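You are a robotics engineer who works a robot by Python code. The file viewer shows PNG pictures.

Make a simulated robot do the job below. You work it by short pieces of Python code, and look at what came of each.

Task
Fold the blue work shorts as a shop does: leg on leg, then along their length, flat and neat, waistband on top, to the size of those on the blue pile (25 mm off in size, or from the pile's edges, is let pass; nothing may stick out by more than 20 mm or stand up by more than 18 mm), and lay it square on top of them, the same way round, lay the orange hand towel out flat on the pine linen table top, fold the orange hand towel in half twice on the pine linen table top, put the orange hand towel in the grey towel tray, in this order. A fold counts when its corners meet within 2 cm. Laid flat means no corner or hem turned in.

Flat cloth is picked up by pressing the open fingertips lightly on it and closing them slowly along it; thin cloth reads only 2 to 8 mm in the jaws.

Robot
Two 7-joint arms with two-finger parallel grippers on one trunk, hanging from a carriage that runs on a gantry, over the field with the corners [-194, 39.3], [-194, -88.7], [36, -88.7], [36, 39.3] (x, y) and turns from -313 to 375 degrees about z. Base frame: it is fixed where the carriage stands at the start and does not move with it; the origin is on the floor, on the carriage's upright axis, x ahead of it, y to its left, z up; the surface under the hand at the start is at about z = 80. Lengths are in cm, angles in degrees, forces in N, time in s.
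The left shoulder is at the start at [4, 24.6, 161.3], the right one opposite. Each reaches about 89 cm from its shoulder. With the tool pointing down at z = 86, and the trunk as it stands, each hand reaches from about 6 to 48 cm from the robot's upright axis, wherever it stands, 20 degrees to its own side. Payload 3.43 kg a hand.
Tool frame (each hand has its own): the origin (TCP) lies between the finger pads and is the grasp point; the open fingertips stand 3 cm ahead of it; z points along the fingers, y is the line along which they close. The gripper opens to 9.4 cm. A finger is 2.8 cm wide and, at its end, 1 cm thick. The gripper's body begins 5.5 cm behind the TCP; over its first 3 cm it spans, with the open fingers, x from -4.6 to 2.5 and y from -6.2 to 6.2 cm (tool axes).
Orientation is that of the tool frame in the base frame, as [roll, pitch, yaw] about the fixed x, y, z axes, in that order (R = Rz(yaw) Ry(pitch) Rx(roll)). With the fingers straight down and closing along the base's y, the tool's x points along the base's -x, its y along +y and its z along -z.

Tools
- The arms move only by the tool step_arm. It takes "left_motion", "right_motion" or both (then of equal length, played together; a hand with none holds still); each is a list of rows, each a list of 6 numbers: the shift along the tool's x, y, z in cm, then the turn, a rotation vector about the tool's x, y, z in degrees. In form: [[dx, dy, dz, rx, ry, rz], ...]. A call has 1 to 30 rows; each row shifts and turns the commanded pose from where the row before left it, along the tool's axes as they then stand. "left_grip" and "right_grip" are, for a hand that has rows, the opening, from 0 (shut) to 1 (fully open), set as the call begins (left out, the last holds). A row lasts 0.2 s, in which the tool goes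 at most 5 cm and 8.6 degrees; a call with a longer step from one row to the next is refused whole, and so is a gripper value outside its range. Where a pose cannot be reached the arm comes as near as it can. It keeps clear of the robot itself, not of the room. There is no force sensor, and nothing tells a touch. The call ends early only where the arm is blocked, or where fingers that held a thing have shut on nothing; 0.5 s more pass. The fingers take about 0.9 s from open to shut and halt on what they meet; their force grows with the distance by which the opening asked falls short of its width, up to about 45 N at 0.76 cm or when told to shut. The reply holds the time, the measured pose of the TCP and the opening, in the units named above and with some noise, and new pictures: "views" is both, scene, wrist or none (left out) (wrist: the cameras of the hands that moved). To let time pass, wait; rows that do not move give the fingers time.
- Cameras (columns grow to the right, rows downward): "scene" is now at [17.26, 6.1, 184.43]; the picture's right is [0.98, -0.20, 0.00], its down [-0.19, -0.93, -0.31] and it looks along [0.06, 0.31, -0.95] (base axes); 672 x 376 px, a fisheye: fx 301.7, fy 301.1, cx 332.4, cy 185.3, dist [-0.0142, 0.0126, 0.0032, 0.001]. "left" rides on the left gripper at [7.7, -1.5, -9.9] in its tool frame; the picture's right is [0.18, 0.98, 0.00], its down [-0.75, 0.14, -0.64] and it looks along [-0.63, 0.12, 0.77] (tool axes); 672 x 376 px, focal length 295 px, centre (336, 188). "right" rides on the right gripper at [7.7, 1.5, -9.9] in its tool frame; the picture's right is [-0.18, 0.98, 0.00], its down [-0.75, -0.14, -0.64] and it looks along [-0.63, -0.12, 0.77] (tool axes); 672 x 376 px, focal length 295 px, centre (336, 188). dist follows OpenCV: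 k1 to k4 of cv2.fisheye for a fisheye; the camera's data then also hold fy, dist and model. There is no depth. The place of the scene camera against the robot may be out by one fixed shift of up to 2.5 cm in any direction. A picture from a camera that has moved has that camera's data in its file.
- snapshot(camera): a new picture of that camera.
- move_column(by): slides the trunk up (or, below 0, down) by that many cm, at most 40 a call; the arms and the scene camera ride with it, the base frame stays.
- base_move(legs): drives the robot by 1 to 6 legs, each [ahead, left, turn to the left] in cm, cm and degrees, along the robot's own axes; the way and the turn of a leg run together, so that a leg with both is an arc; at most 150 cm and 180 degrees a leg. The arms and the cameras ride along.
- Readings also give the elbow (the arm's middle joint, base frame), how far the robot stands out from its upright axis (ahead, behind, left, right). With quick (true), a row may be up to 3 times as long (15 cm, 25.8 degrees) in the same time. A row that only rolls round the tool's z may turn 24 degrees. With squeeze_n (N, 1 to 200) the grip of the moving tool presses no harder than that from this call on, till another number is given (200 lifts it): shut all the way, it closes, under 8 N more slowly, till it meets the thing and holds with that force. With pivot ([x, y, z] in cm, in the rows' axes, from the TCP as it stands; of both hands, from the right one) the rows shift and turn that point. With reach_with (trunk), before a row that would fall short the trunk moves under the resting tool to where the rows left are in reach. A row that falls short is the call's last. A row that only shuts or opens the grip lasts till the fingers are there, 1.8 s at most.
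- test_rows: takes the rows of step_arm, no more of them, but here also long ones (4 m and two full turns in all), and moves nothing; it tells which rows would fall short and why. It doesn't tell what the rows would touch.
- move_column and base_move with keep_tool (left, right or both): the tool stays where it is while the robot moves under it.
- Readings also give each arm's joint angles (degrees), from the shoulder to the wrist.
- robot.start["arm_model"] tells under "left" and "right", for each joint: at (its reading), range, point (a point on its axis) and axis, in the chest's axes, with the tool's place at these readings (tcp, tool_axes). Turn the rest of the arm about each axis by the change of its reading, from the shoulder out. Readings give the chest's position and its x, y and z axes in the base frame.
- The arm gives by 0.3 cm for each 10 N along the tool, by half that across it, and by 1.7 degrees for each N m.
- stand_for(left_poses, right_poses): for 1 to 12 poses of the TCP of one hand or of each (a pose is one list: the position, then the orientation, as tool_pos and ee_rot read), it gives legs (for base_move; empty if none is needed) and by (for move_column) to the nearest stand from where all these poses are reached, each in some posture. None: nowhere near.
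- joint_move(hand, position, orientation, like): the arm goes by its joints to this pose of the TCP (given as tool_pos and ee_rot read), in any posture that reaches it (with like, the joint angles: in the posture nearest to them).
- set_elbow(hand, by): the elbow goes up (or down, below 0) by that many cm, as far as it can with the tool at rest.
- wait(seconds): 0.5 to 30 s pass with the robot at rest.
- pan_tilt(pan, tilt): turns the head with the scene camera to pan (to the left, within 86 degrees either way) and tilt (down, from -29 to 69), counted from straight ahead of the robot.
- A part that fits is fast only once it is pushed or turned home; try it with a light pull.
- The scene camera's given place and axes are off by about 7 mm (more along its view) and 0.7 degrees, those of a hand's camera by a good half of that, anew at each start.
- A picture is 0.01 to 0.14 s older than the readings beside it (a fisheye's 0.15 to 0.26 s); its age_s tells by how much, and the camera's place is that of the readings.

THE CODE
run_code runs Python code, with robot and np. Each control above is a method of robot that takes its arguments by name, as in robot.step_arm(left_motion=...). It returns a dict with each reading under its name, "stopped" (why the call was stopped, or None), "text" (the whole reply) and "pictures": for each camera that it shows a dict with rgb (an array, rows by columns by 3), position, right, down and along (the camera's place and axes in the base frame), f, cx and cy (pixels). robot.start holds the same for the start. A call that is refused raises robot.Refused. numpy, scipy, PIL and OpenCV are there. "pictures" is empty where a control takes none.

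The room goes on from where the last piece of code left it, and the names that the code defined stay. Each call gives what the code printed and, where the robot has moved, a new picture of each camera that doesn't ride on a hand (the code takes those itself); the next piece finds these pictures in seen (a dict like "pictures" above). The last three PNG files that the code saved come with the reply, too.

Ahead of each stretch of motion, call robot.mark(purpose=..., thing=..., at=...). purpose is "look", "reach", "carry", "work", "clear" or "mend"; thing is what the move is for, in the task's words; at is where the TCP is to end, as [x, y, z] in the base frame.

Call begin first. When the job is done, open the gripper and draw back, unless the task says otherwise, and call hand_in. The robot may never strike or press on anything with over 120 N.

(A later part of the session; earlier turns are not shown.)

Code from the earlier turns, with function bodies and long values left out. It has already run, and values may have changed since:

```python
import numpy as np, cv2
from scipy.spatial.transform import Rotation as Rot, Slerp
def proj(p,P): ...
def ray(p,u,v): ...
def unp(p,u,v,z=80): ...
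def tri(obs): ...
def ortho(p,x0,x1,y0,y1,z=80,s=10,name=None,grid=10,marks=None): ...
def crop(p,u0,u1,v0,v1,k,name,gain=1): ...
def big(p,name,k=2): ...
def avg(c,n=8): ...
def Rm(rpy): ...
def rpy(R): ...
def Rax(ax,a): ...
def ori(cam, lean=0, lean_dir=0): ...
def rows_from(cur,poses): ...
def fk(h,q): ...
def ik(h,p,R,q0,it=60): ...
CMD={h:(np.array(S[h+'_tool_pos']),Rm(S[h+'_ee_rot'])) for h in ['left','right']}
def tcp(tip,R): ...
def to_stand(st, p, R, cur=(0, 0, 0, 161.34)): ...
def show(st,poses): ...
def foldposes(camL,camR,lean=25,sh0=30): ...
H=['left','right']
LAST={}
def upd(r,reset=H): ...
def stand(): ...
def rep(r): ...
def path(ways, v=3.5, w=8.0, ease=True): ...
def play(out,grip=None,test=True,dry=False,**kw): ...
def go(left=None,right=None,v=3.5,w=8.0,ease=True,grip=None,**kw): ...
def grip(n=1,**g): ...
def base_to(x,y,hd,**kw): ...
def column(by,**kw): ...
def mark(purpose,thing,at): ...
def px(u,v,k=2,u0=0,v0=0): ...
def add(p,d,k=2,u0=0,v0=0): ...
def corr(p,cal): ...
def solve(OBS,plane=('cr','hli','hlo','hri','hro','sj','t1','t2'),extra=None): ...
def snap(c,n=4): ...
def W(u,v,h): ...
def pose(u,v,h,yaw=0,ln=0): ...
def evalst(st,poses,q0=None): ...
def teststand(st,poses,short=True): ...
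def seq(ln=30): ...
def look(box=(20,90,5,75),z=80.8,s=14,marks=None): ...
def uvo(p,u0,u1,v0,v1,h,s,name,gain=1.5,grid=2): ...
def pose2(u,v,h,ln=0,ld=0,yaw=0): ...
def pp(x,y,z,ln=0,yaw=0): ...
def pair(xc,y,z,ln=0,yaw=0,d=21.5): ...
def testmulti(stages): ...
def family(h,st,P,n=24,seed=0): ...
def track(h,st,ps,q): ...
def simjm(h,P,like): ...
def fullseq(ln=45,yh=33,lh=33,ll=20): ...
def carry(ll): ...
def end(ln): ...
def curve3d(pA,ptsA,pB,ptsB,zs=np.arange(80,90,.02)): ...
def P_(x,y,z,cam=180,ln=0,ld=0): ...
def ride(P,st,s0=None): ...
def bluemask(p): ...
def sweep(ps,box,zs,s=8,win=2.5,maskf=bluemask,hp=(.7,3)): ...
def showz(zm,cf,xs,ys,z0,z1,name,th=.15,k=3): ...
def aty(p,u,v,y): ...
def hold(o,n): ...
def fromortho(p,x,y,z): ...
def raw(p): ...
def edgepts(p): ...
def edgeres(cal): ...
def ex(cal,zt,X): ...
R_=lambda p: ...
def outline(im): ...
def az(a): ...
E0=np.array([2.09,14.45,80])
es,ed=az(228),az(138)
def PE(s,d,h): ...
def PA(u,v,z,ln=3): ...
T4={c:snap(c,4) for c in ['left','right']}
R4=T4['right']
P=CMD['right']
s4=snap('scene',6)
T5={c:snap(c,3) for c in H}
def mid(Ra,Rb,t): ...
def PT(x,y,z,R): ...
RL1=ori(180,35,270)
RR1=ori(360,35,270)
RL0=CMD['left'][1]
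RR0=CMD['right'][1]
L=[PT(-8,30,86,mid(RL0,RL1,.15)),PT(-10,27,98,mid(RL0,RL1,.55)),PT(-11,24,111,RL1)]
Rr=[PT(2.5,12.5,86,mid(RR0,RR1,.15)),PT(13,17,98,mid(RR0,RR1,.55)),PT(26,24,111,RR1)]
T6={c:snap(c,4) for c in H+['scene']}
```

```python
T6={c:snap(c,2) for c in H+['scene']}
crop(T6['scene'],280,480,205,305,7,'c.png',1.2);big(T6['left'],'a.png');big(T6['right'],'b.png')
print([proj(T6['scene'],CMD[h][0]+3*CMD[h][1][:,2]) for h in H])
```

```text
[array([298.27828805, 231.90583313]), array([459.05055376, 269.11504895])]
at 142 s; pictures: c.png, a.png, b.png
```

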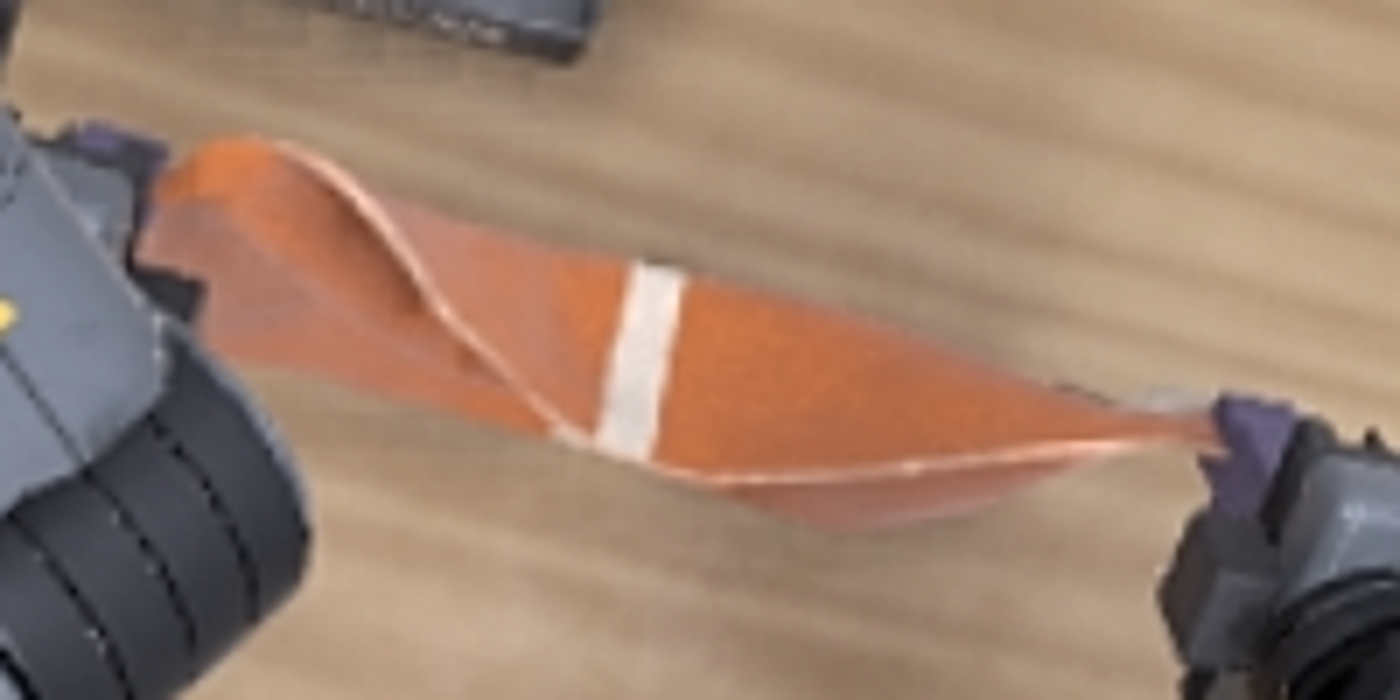

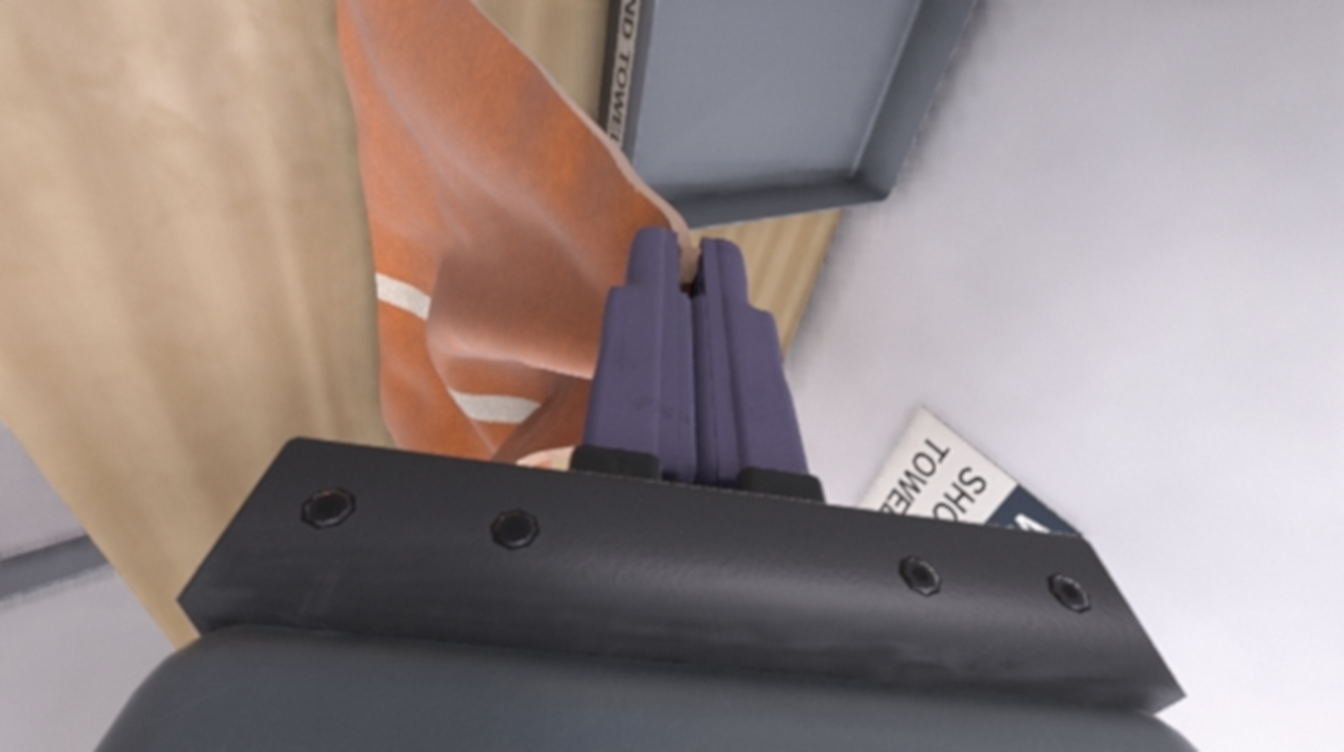

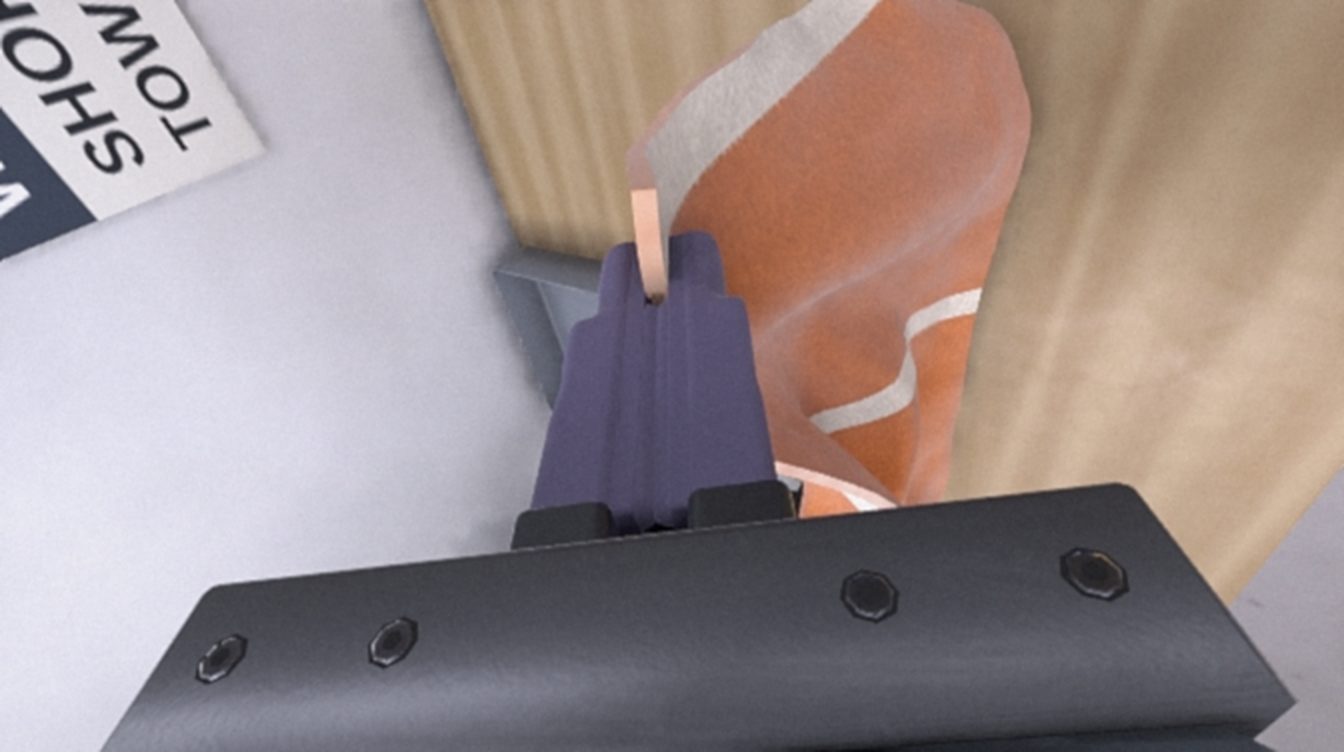

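```python
Lp,Rp,Sp=T6['left'],T6['right'],T6['scene']
Xb,e=tri([(Lp,*px(376,286)),(Rp,*px(981,301))]); print('stripe bottom',Xb.round(1),e)
Xt,e=tri([(Rp,*px(858,499)),(Sp,*px(620,455,7,280,205))]); print('stripe top',Xt.round(1),e)
Xt2,e=tri([(Lp,*px(540,463)),(Sp,*px(620,455,7,280,205))]); print('stripe top',Xt2.round(1),e)
Xm,e=tri([(Lp,*px(540,411)),(Rp,*px(818,424)),(Sp,*px(662,268,7,280,205))]); print('stripe bulge',Xm.round(1),e)
ed_=[(150,215),(200,155),(260,138),(330,175),(390,235),(450,320),(540,415),(620,455),(720,480),(900,465),(1100,445),(1215,435)]
zs=np.interp(range(12),[0,3,7,9,11],[111.5,110,Xt[2],Xt[2]+1.5,111.5])
pp=np.array([unp(Sp,*px(*uv,7,280,205),z) for uv,z in zip(ed_,zs)]); print(pp.round(1)); print('len between fingers',np.linalg.norm(np.diff(pp,axis=0),axis=1).cumsum().round(1))
```

```text
stripe bottom [ 7.  22.1 81.3] [array([-0.5,  0. ]), array([-0.4, -0. ])]
stripe top [  6.8  22.  101.1] [array([11.1,  4.2]), array([ 1.9, -4.2])]
stripe top [  5.7  22.8 102.5] [array([-20.2,  10.3]), array([-0.8, -8.9])]
stripe bulge [ 7.  27.7 97.2] [array([ 2.1, -2. ]), array([-4.5, -0.4]), array([-0.2,  3.1])]
[[-10.1  23.3 111.5]
 [ -9.2  25.7 111. ]
 [ -7.6  26.8 110.5]
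 [ -5.2  26.3 110. ]
 [ -3.   25.3 107.8]
 [ -0.4  23.4 105.5]
 [  3.4  21.3 103.3]
 [  6.6  20.8 101.1]
 [ 10.1  20.7 101.8]
 [ 16.2  22.4 102.6]
 [ 21.9  23.9 107. ]
 [ 24.2  24.2 111.5]]
len between fingers [ 2.6  4.6  7.1 10.4 14.3 19.2 23.1 26.7 33.1 40.5 45.6]
at 142 s; pictures: none, as the robot has not moved
```

```python
st0=stand()
def lay(xl,xr,y0,zs=111): return [(P_(xl,y,z,180,l,270),P_(xr,y,z,360,l,270)) for y,z,l in [(y0,zs,40),(y0+5,105,32),(y0+12,97,18),(y0+20,89,0),(y0+27,82,-15)]]
for xl,xr in [(-22,22),(-16,28),(-12,32)]:
    for y0 in [10,13]:
        print(xl,xr,y0,teststand(st0,[(P_(xl,22,111,180,35,270),P_(xr,22,111,360,35,270))]+lay(xl,xr,y0)))
print(LAST['left_elbow'],LAST['right_elbow'])
for q,p in family('left',st0,CMD['left'],40): print(np.round(q).astype(int),p[3].round())
```

```text
-22 22 10 left : row 2, 4, 5, 6 (row 2: joint 4 at its end (1 is at the shoulder); short by 8.8 cm and 3.0 degrees / right : row 2 (row 2: joint 4, 5 at its end (1 is at the shoulder); short by 8.2 cm and 4.0 degrees
-22 22 13 left : row 2, 3, 4, 5, 6 (row 2: joint 4, 5 at its end (1 is at the shoulder); short by 5.5 cm and 2.0 degrees / right : row 2, 6 (row 2: joint 4, 5 at its end (1 is at the shoulder); short by 5.4 cm and 2.0 degrees
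-16 28 10 left : row 2, 3, 6 (row 2: joint 3, 5 at its end (1 is at the shoulder); short by 11.2 cm and 5.0 degrees / right : row 2 (row 2: joint 4 at its end (1 is at the shoulder); short by 9.8 cm and 4.0 degrees
-16 28 13 left : row 2, 3, 6 (row 2: joint 3, 5 at its end (1 is at the shoulder); short by 8.2 cm and 4.0 degrees / right : row 2, 6 (row 2: joint 4 at its end (1 is at the shoulder); short by 6.8 cm and 3.0 degrees
-12 32 10 left : row 2, 3, 6 (row 2: joint 2, 3, 5, 7 at its end (1 is at the shoulder); short by 9.4 cm and 4.0 degrees / right : row 2 (row 2: joint 4 at its end (1 is at the shoulder); short by 7.2 cm and 3.0 degrees
-12 32 13 left : row 2, 3, 6 (row 2: joint 2, 3, 5, 7 at its end (1 is at the shoulder); short by 6.7 cm and 3.0 degrees / right : row 2, 6 (row 2: joint 4 at its end (1 is at the shoulder); short by 3.5 cm and 2.0 degrees
[-23.2, 27.7, 151.6] [55.9, -5.8, 139.8]
[  93   -1 -135  132  -81  -53  142] [38. 22. -0.]
[  64   31 -133  133   72  -93  -36] [ 30.  40. -15.]
[  64   31 -133  133   71  -93  -35] [ 30.  40. -15.]
[  44   45 -103  135   24  -89  -15] [ 22.  46. -19.]
[ 41  46 -98 135  17 -89 -11] [ 21.  47. -20.]
[ 36  46 -91 135   8 -89  -7] [ 19.  47. -21.]
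[ 23  45 -73 135 -17 -89   5] [ 15.  46. -24.]
[ 21  44 -70 135 -20 -89   6] [ 15.  46. -24.]
[ 21  44 -70 135 -21 -89   7] [ 15.  46. -24.]
[ 15  41 -61 134 -34 -90  12] [ 13.  45. -26.]
[ 12  39 -56 134 -42 -90  16] [ 11.  44. -27.]
[ -23   -6  -41  132   81  -53 -148] [ -7.  19. -32.]
[ -23   -6  -41  132   81  -53 -148] [ -7.  19. -32.]
[ -23   -6  -41  132   81  -53 -148] [ -7.  19. -32.]
[  3  28 -40 133 -70 -93  28] [  8.  39. -31.]
[ -23   -7  -40  132   80  -52 -149] [ -7.  18. -32.]
[  2  27 -39 133 -72 -93  28] [  8.  38. -31.]
[ -26  -10  -38  132   77  -51 -150] [ -8.  17. -31.]
[ -27  -12  -37  132   75  -51 -150] [ -9.  16. -30.]
[  0  24 -36 132 -79 -94  31] [  6.  37. -32.]
[ -1  23 -34 132 -81 -94  31] [  6.  36. -32.]
[ -1  22 -34 132 -81 -94  31] [  6.  36. -32.]
[ -32  -20  -33  133   66  -48 -154] [-10.  11. -28.]
[ -32  -20  -33  133   66  -48 -153] [-10.  11. -28.]
[ -32  -20  -33  133   66  -48 -153] [-10.  11. -28.]
[ -32  -20  -33  133   66  -48 -153] [-11.  11. -28.]
at 142 s; pictures: scene
```

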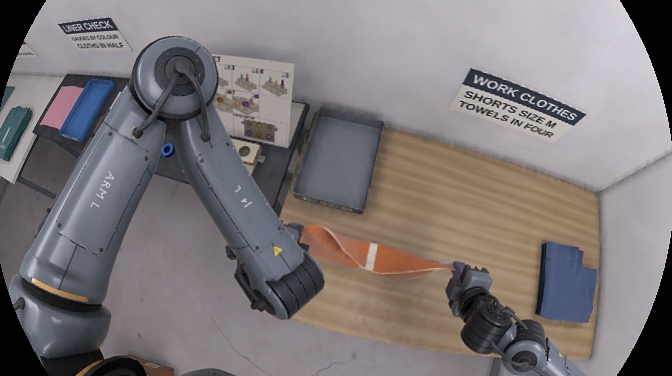

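```python
p=snap('left',8); crop(p,315,375,95,160,16,'a.png',1.3)
xl,xr=-14,30
cur=(P_(xl,24,111,180,35,270),P_(xr,24,111,360,35,270))
def tp(ps): return teststand(st0,[cur]+[(P_(xl,y,z,180,l,270),P_(xr,y,z,360,l,270)) for y,z,l in ps])
for xl,xr in [(-14,30),(-20,24),(-10,34)]:
    cur=(P_(xl,24,111,180,35,270),P_(xr,24,111,360,35,270))
    print(xl,xr)
    print(' A',tp([(18,110,30),(22,103,20),(30,92,5),(36,84,-5),(40,82,0)]))
    print(' B',tp([(16,108,25),(22,100,15),(30,90,5),(37,82,-10)]))
    print(' C',tp([(14,107,20),(22,98,10),(30,90,0),(39,82,-5)]))
    print(' toward',tp([(38,111,30),(30,102,25),(22,93,25),(12,82,35)]))
```

```text
-14 30
 A every row is in reach
 B left : row 5 (row 5: is stretched; short by 0.5 cm and 1.0 degrees
 C every row is in reach
 toward every row is in reach
-20 24
 A right : row 2 (row 2: joint 4 at its end (1 is at the shoulder); short by 0.9 cm and 1.0 degrees
 B every row is in reach
 C every row is in reach
 toward every row is in reach
-10 34
 A every row is in reach
 B left : row 5 (row 5: joint 3 at its end (1 is at the shoulder); short by 1.0 cm and 1.0 degrees
 C left : row 5 (row 5: joint 3 at its end (1 is at the shoulder); short by 0.9 cm and 0.0 degrees
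 toward every row is in reach
at 142 s; pictures: scene, a.png
```

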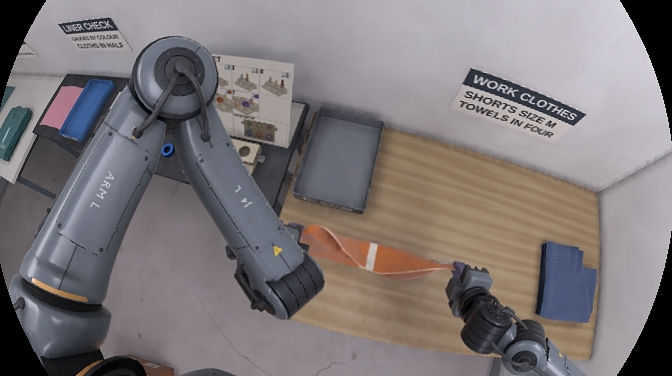

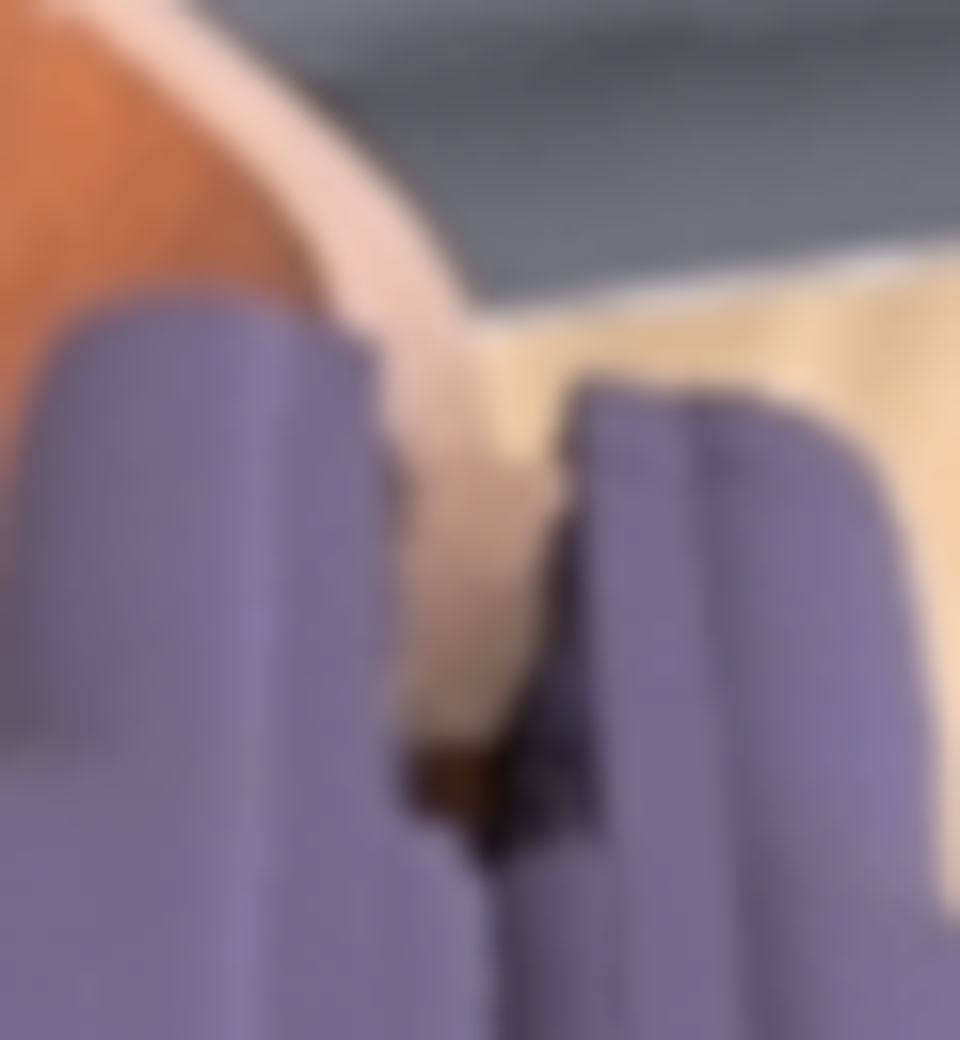

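```python
for y,z,l in [(17,111,20),(16,111,15),(17,110.5,25),(15,110,15),(18,111,25)]:
    xl,xr=-15,28
    print(y,z,l,teststand(st0,[(P_(xl,y_,z_,180,l_,270),P_(xr,y_,z_,360,l_,270)) for y_,z_,l_ in [(y,z,l),(y+2,106,15),(y+8,98,10),(31,90,0),(39.5,82,-5)]]))
```

```text
17 111 20 right : row 1 (row 1: joint 4, 5 at its end (1 is at the shoulder); short by 0.6 cm and 1.0 degrees
16 111 15 right : row 1 (row 1: joint 4, 5 at its end (1 is at the shoulder); short by 0.7 cm and 2.0 degrees
17 110.5 25 right : row 1 (row 1: joint 4 at its end (1 is at the shoulder); short by 2.2 cm and 3.0 degrees
15 110 15 every row is in reach
18 111 25 every row is in reach
at 142 s; pictures: scene
```

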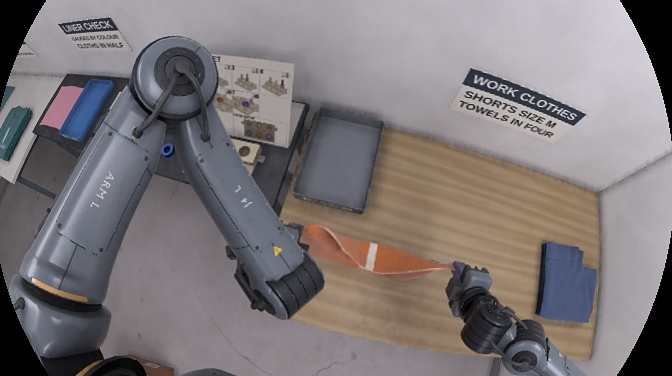

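```python
xl,xr=-15,28
mark('work','orange hand towel',P_(xr,15,110,360,15,270)[0])
r=go(left=[P_(xl+1,20,111,180,22,270),P_(xl,15,110,180,12,270)],right=[P_(xr-.5,20,111,360,22,270),P_(xr,15,110,360,12,270)],v=1.8,w=5)
print(LAST['left_joint angles'],LAST['right_joint angles'],stand())
import time; time.sleep(1.5)
T7={c:snap(c,2) for c in H+['scene']}
big(T7['left'],'a.png');big(T7['right'],'b.png');big(T7['scene'],'c.png')
```

```text
t=144.0 stop=None | l [-14.97  14.38 112.95] err [0.03 0.   0.02] w=0.40 | r [ 28.06  14.36 112.98] err [ 0.06 -0.02  0.05] w=0.27
[93.0, 19.7, -131.4, 140.8, -65.3, -39.0, 115.8] [20.4, 70.2, -52.1, 143.2, -80.5, -45.8, 60.0] (-0.14, -10.32, np.float64(89.88540859376221), 152.91)
at 146 s; pictures: scene, a.png, b.png, c.png
```

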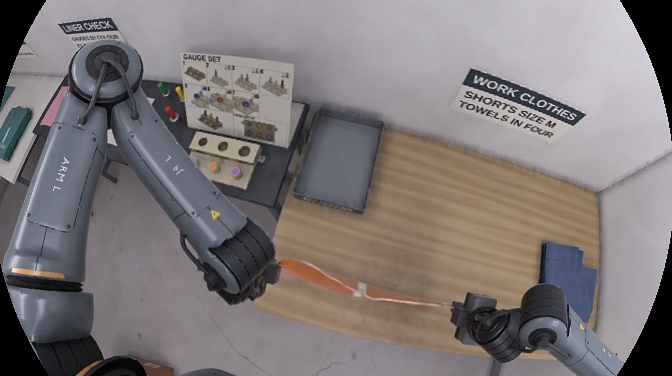

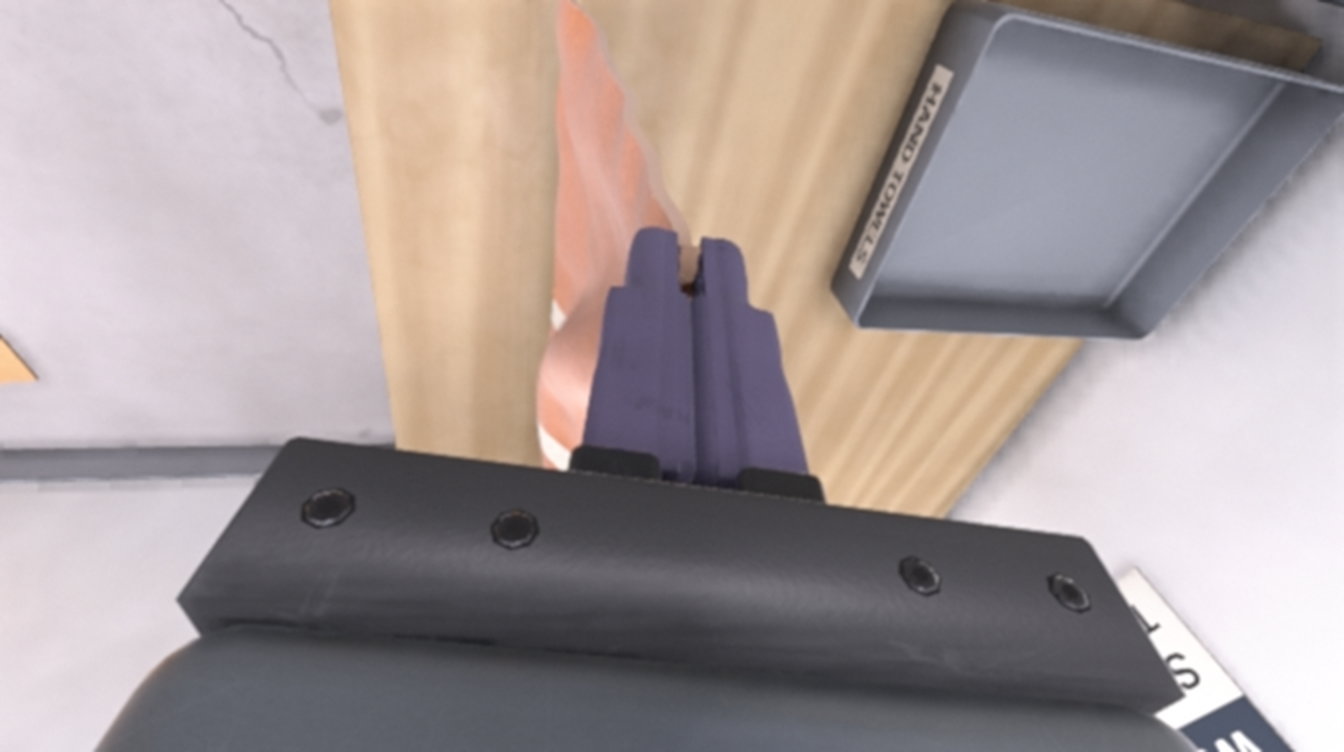

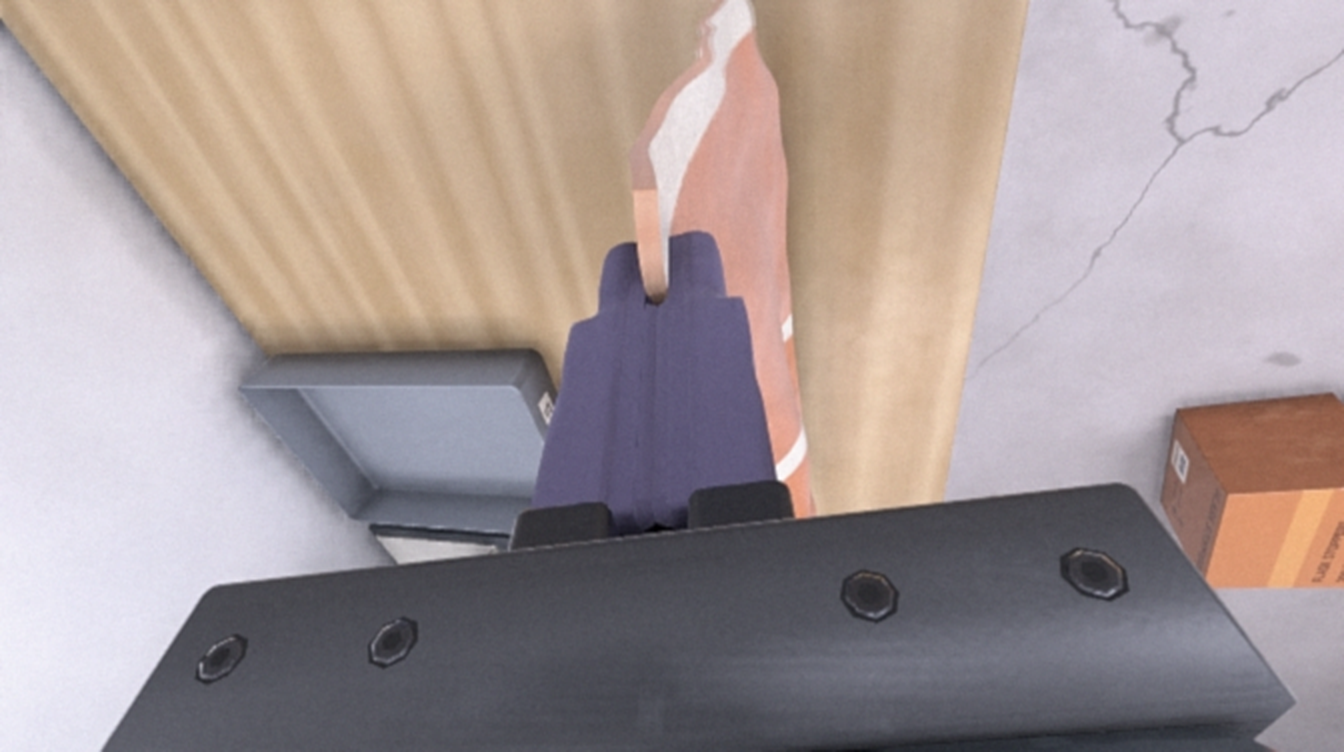

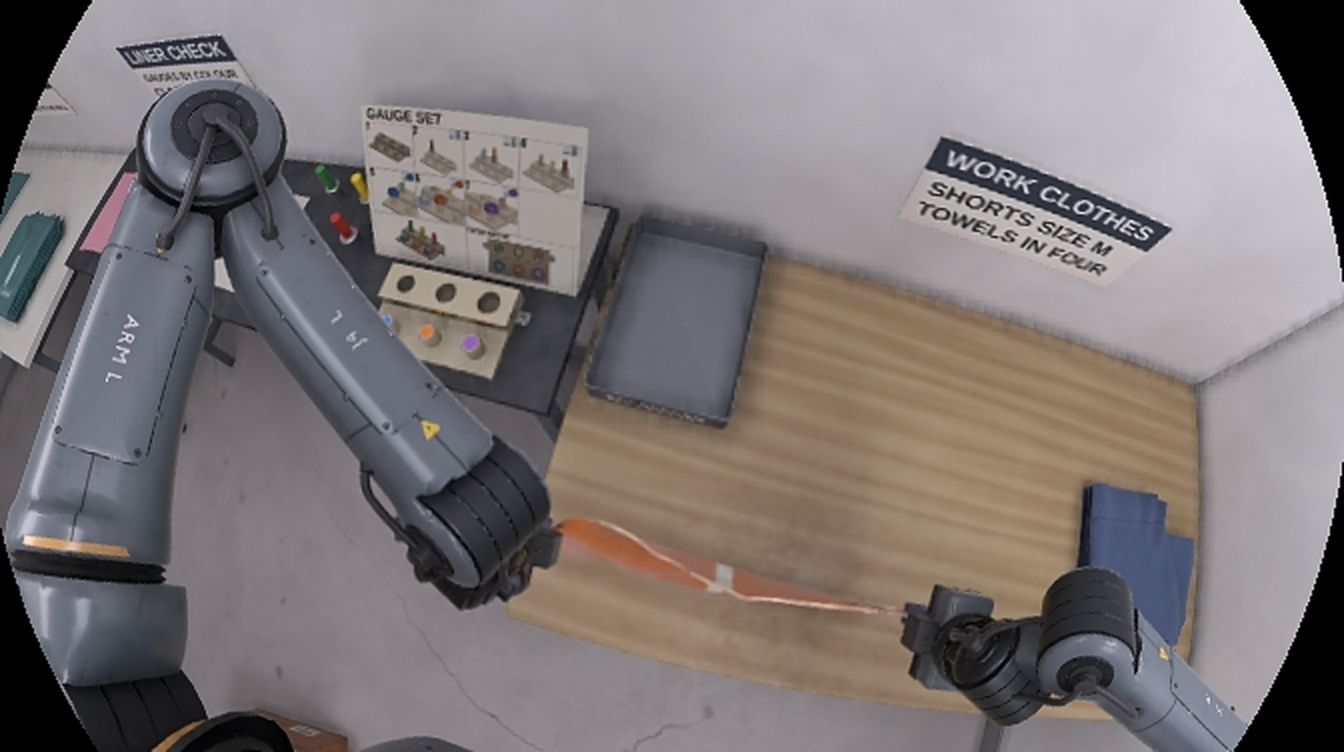

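```python
Lp,Rp,Sp=T7['left'],T7['right'],T7['scene']
Xb,e=tri([(Lp,*px(553,312)),(Rp,*px(793,324))]); print('stripe bottom',Xb.round(1),e)
for z in [82,83,84]: print(unp(Lp,*px(562,0),z).round(1),unp(Rp,*px(752,0),z).round(1),unp(Lp,*px(553,312),z).round(1),unp(Rp,*px(793,324),z).round(1))
print(unp(Sp,*px(720,590),107).round(1),LAST['right_elbow'],LAST['stands out'])
xl,xr=-16,28.7
for ye,le in [(39.5,-5),(40,0),(41,0),(38,-10)]:
  print(ye,le,teststand(st0,[(P_(xl,y_,z_,180,l_,270),P_(xr,y_,z_,360,l_,270)) for y_,z_,l_ in [(17,106.5,12),(24,99,10),(33,90,3),(ye,82,le)]]))
```

```text
stripe bottom [ 6.  14.7 81.4] [array([0.5, 0.1]), array([ 0.5, -0. ])]
[-16.3  13.7  82. ] [29.4 15.8 82. ] [ 5.6 14.6 82. ] [ 6.5 14.7 82. ]
[-16.4  13.7  83. ] [29.5 15.7 83. ] [ 4.9 14.5 83. ] [ 7.2 14.6 83. ]
[-16.6  13.6  84. ] [29.6 15.6 84. ] [ 4.2 14.4 84. ] [ 7.9 14.5 84. ]
[  5.5  14.2 107. ] [55.5, 0.2, 140.7] [44.0, 9.0, 42.0, 63.0]
39.5 -5 every row is in reach
40 0 every row is in reach
41 0 every row is in reach
38 -10 left : row 4 (row 4: joint 3 at its end (1 is at the shoulder); short by 0.6 cm and 1.0 degrees
at 147 s; pictures: scene
```

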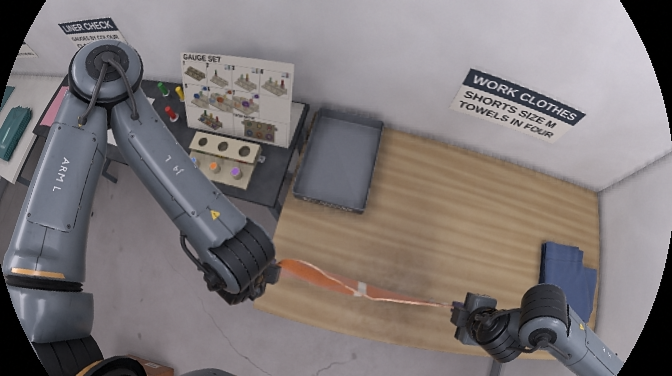

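```python
mark('carry','orange hand towel',CMD['right'][0]+[29,0,0])
base_to(29,-10.3,90)
time.sleep(1.0)
print([np.round(CMD[h][0],2) for h in H])
xl,xr=CMD['left'][0][0]-.6,CMD['right'][0][0]+.6
W=[(18,107,12),(22,103,10),(29,96.5,7),(39.5,87,0)]
mark('carry','orange hand towel',P_(xr,39.5,87,360)[0])
r=go(left=[P_(xl,y,z,180,l,270) for y,z,l in W],right=[P_(xr,y,z,360,l,270) for y,z,l in W],v=[2,2.5,2.8,2.8])
print(LAST['left_joint angles'],LAST['right_joint angles'],stand())
T8=look((0,70,0,60),80.4,16)
```

```text
t=149.4 stop=None | l [ 13.81  14.34 112.94] err [0. 0. 0.] w=0.40 | r [ 56.82  14.43 112.98] err [0. 0. 0.] w=0.27
stand [ 28.7 -10.4  90.  152.9]
[array([ 13.81,  14.34, 112.94]), array([ 56.82,  14.43, 112.98])]
t=153.2 stop=None | l [13.27 39.47 90.06] err [ 0.06 -0.03  0.06] w=0.40 | r [57.43 39.47 90.05] err [ 0.01 -0.03  0.05] w=0.27
[64.0, 10.3, -122.6, 50.5, -45.7, 1.0, 48.1] [41.3, 26.9, -62.5, 47.3, -58.6, -29.8, 0.9] (28.75, -10.35, np.float64(90.02864788736923), 152.92)
at 153 s; pictures: scene, a.png, b.png, c.png
```

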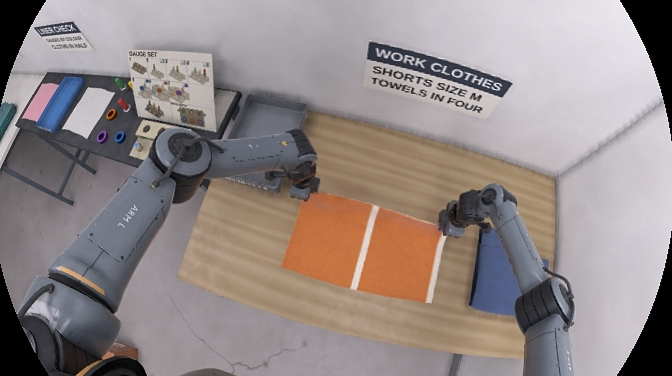

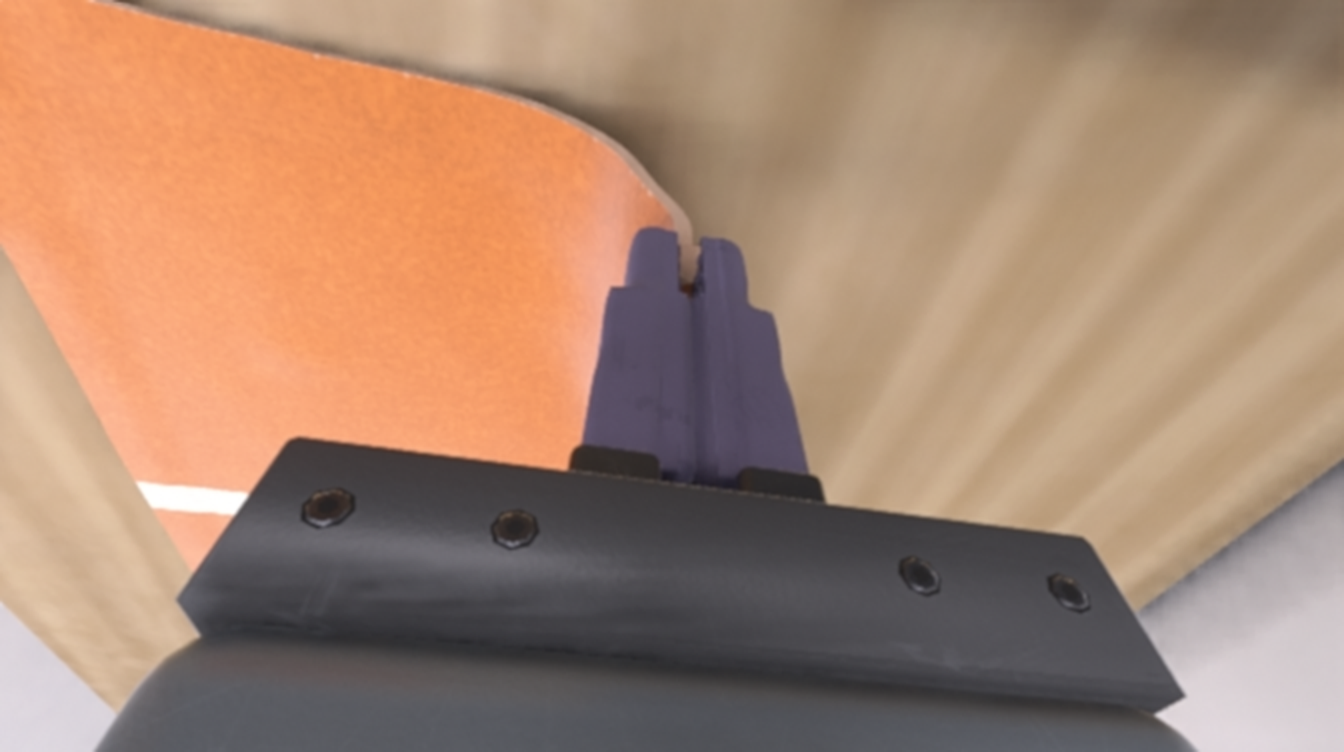

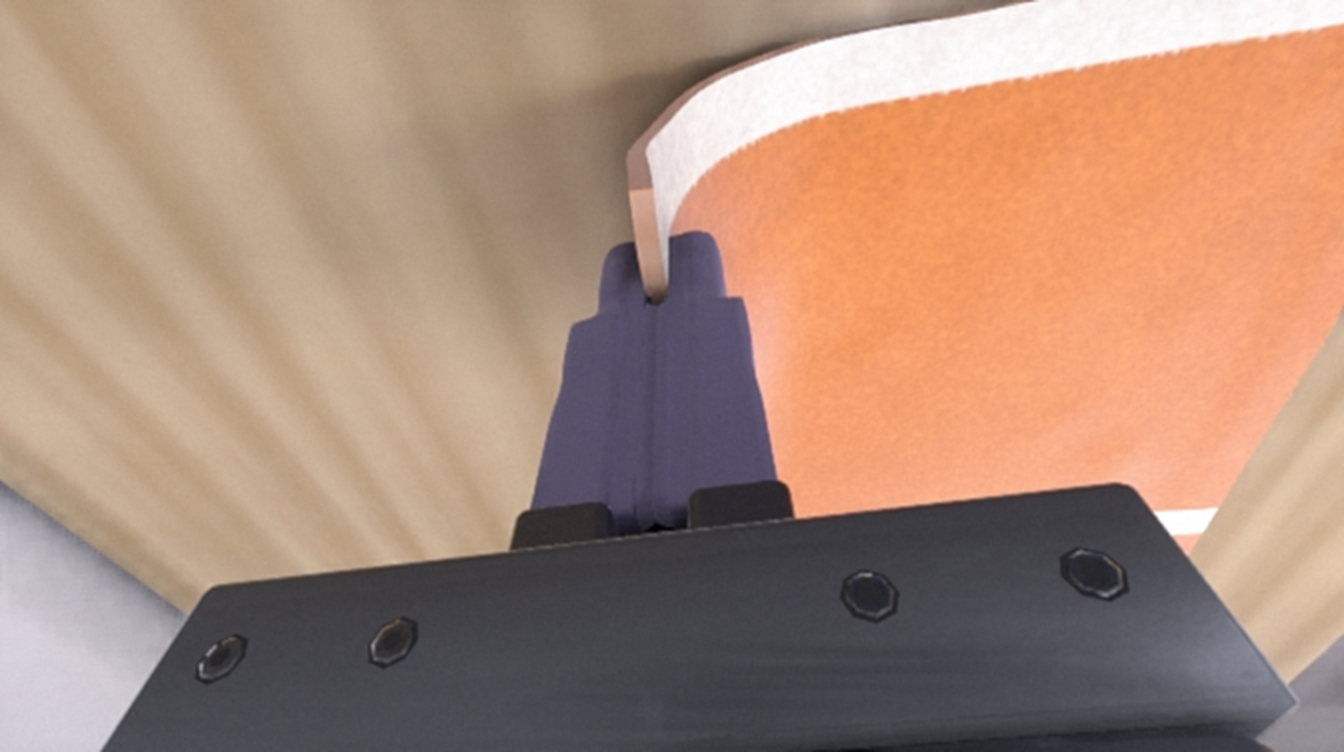

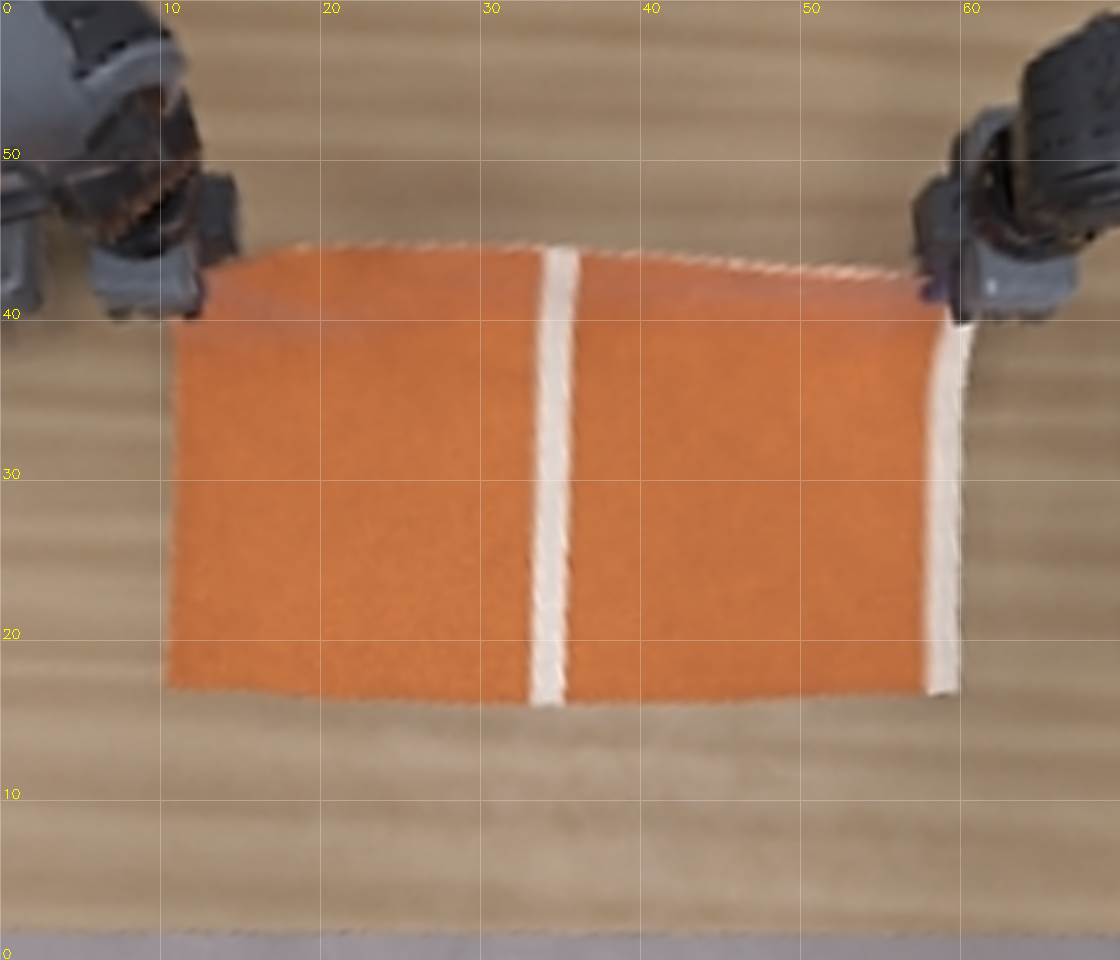

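```python
WL=[P_(12.8,42.3,83.6,180,0),P_(12.7,44.2,81.0,180,3,270)]
WR=[P_(57.5,42.8,83.6,360,15,90),P_(57.5,45.2,81.0,360,32,90)]
for yb in [2,5,8]:
  for xb in [29,35]:
    print(xb,yb,teststand((xb,yb,90,152.9),[(CMD['left'],CMD['right'])]+list(zip(WL,WR))))
```

```text
29 2 right : row 3 (row 3: is stretched; short by 1.8 cm and 7.0 degrees
35 2 right : row 3 (row 3: is stretched; short by 1.8 cm and 7.0 degrees
29 5 right : row 3 (row 3: is stretched; short by 0.7 cm and 2.0 degrees
35 5 right : row 3 (row 3: is stretched; short by 0.6 cm and 2.0 degrees
29 8 every row is in reach
35 8 every row is in reach
at 153 s; pictures: scene
```

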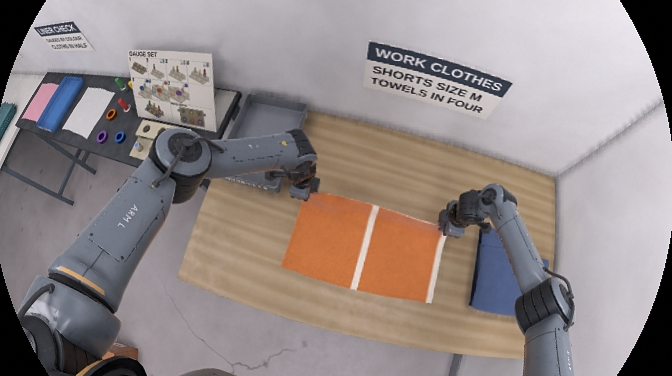

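```python
WR=[P_(57.5,42.8,83.6,360,12,90),P_(57.5,45.2,81.0,360,25,90)]
fold=[(P_(12.5,y,z,180,l,270),P_(58.3,y,z,360,l,270)) for y,z,l in [(44,86,0),(44,80,0),(38,87,0),(31.5,93,5),(25,87,15),(19,82,28)]]
for xb,yb in [(35,3),(35,5),(32,5),(35,7)]:
    print(xb,yb,teststand((xb,yb,90,152.9),[(CMD['left'],CMD['right'])]+list(zip(WL,WR))+fold))
```

```text
35 3 every row is in reach
35 5 every row is in reach
32 5 every row is in reach
35 7 every row is in reach
at 153 s; pictures: scene
```

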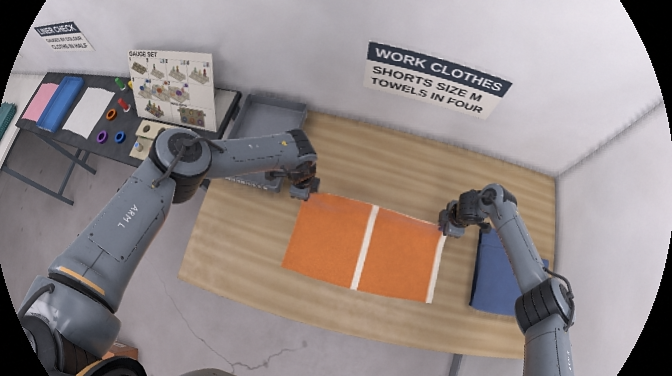

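```python
mark('carry','orange hand towel',WR[-1][0])
base_to(33,4.5,90,keep_tool='both')
r=go(left=WL,right=WR,v=2.2,w=6)
print(LAST['left_joint angles'],LAST['right_joint angles'],stand())
T9=look((0,70,0,60),80.4,16)
```

```text
t=157.1 stop=None | l [13.07 39.4  90.02] err [0. 0. 0.] w=0.40 | r [57.3  39.43 89.98] err [0. 0. 0.] w=0.27
stand [ 32.9   4.5  90.  152.8]
t=160.8 stop=None | l [12.75 44.06 84.  ] err [0.05 0.02 0.  ] w=0.40 | r [57.57 46.49 83.73] err [0.07 0.02 0.01] w=0.27
[56.1, 23.0, -122.7, 67.0, -34.5, -15.0, 46.5] [30.4, 3.5, -4.1, 22.3, -23.6, -76.5, -67.6] (32.88, 4.48, np.float64(90.02291831058292), 152.8)
at 161 s; pictures: scene, a.png, b.png, c.png
```

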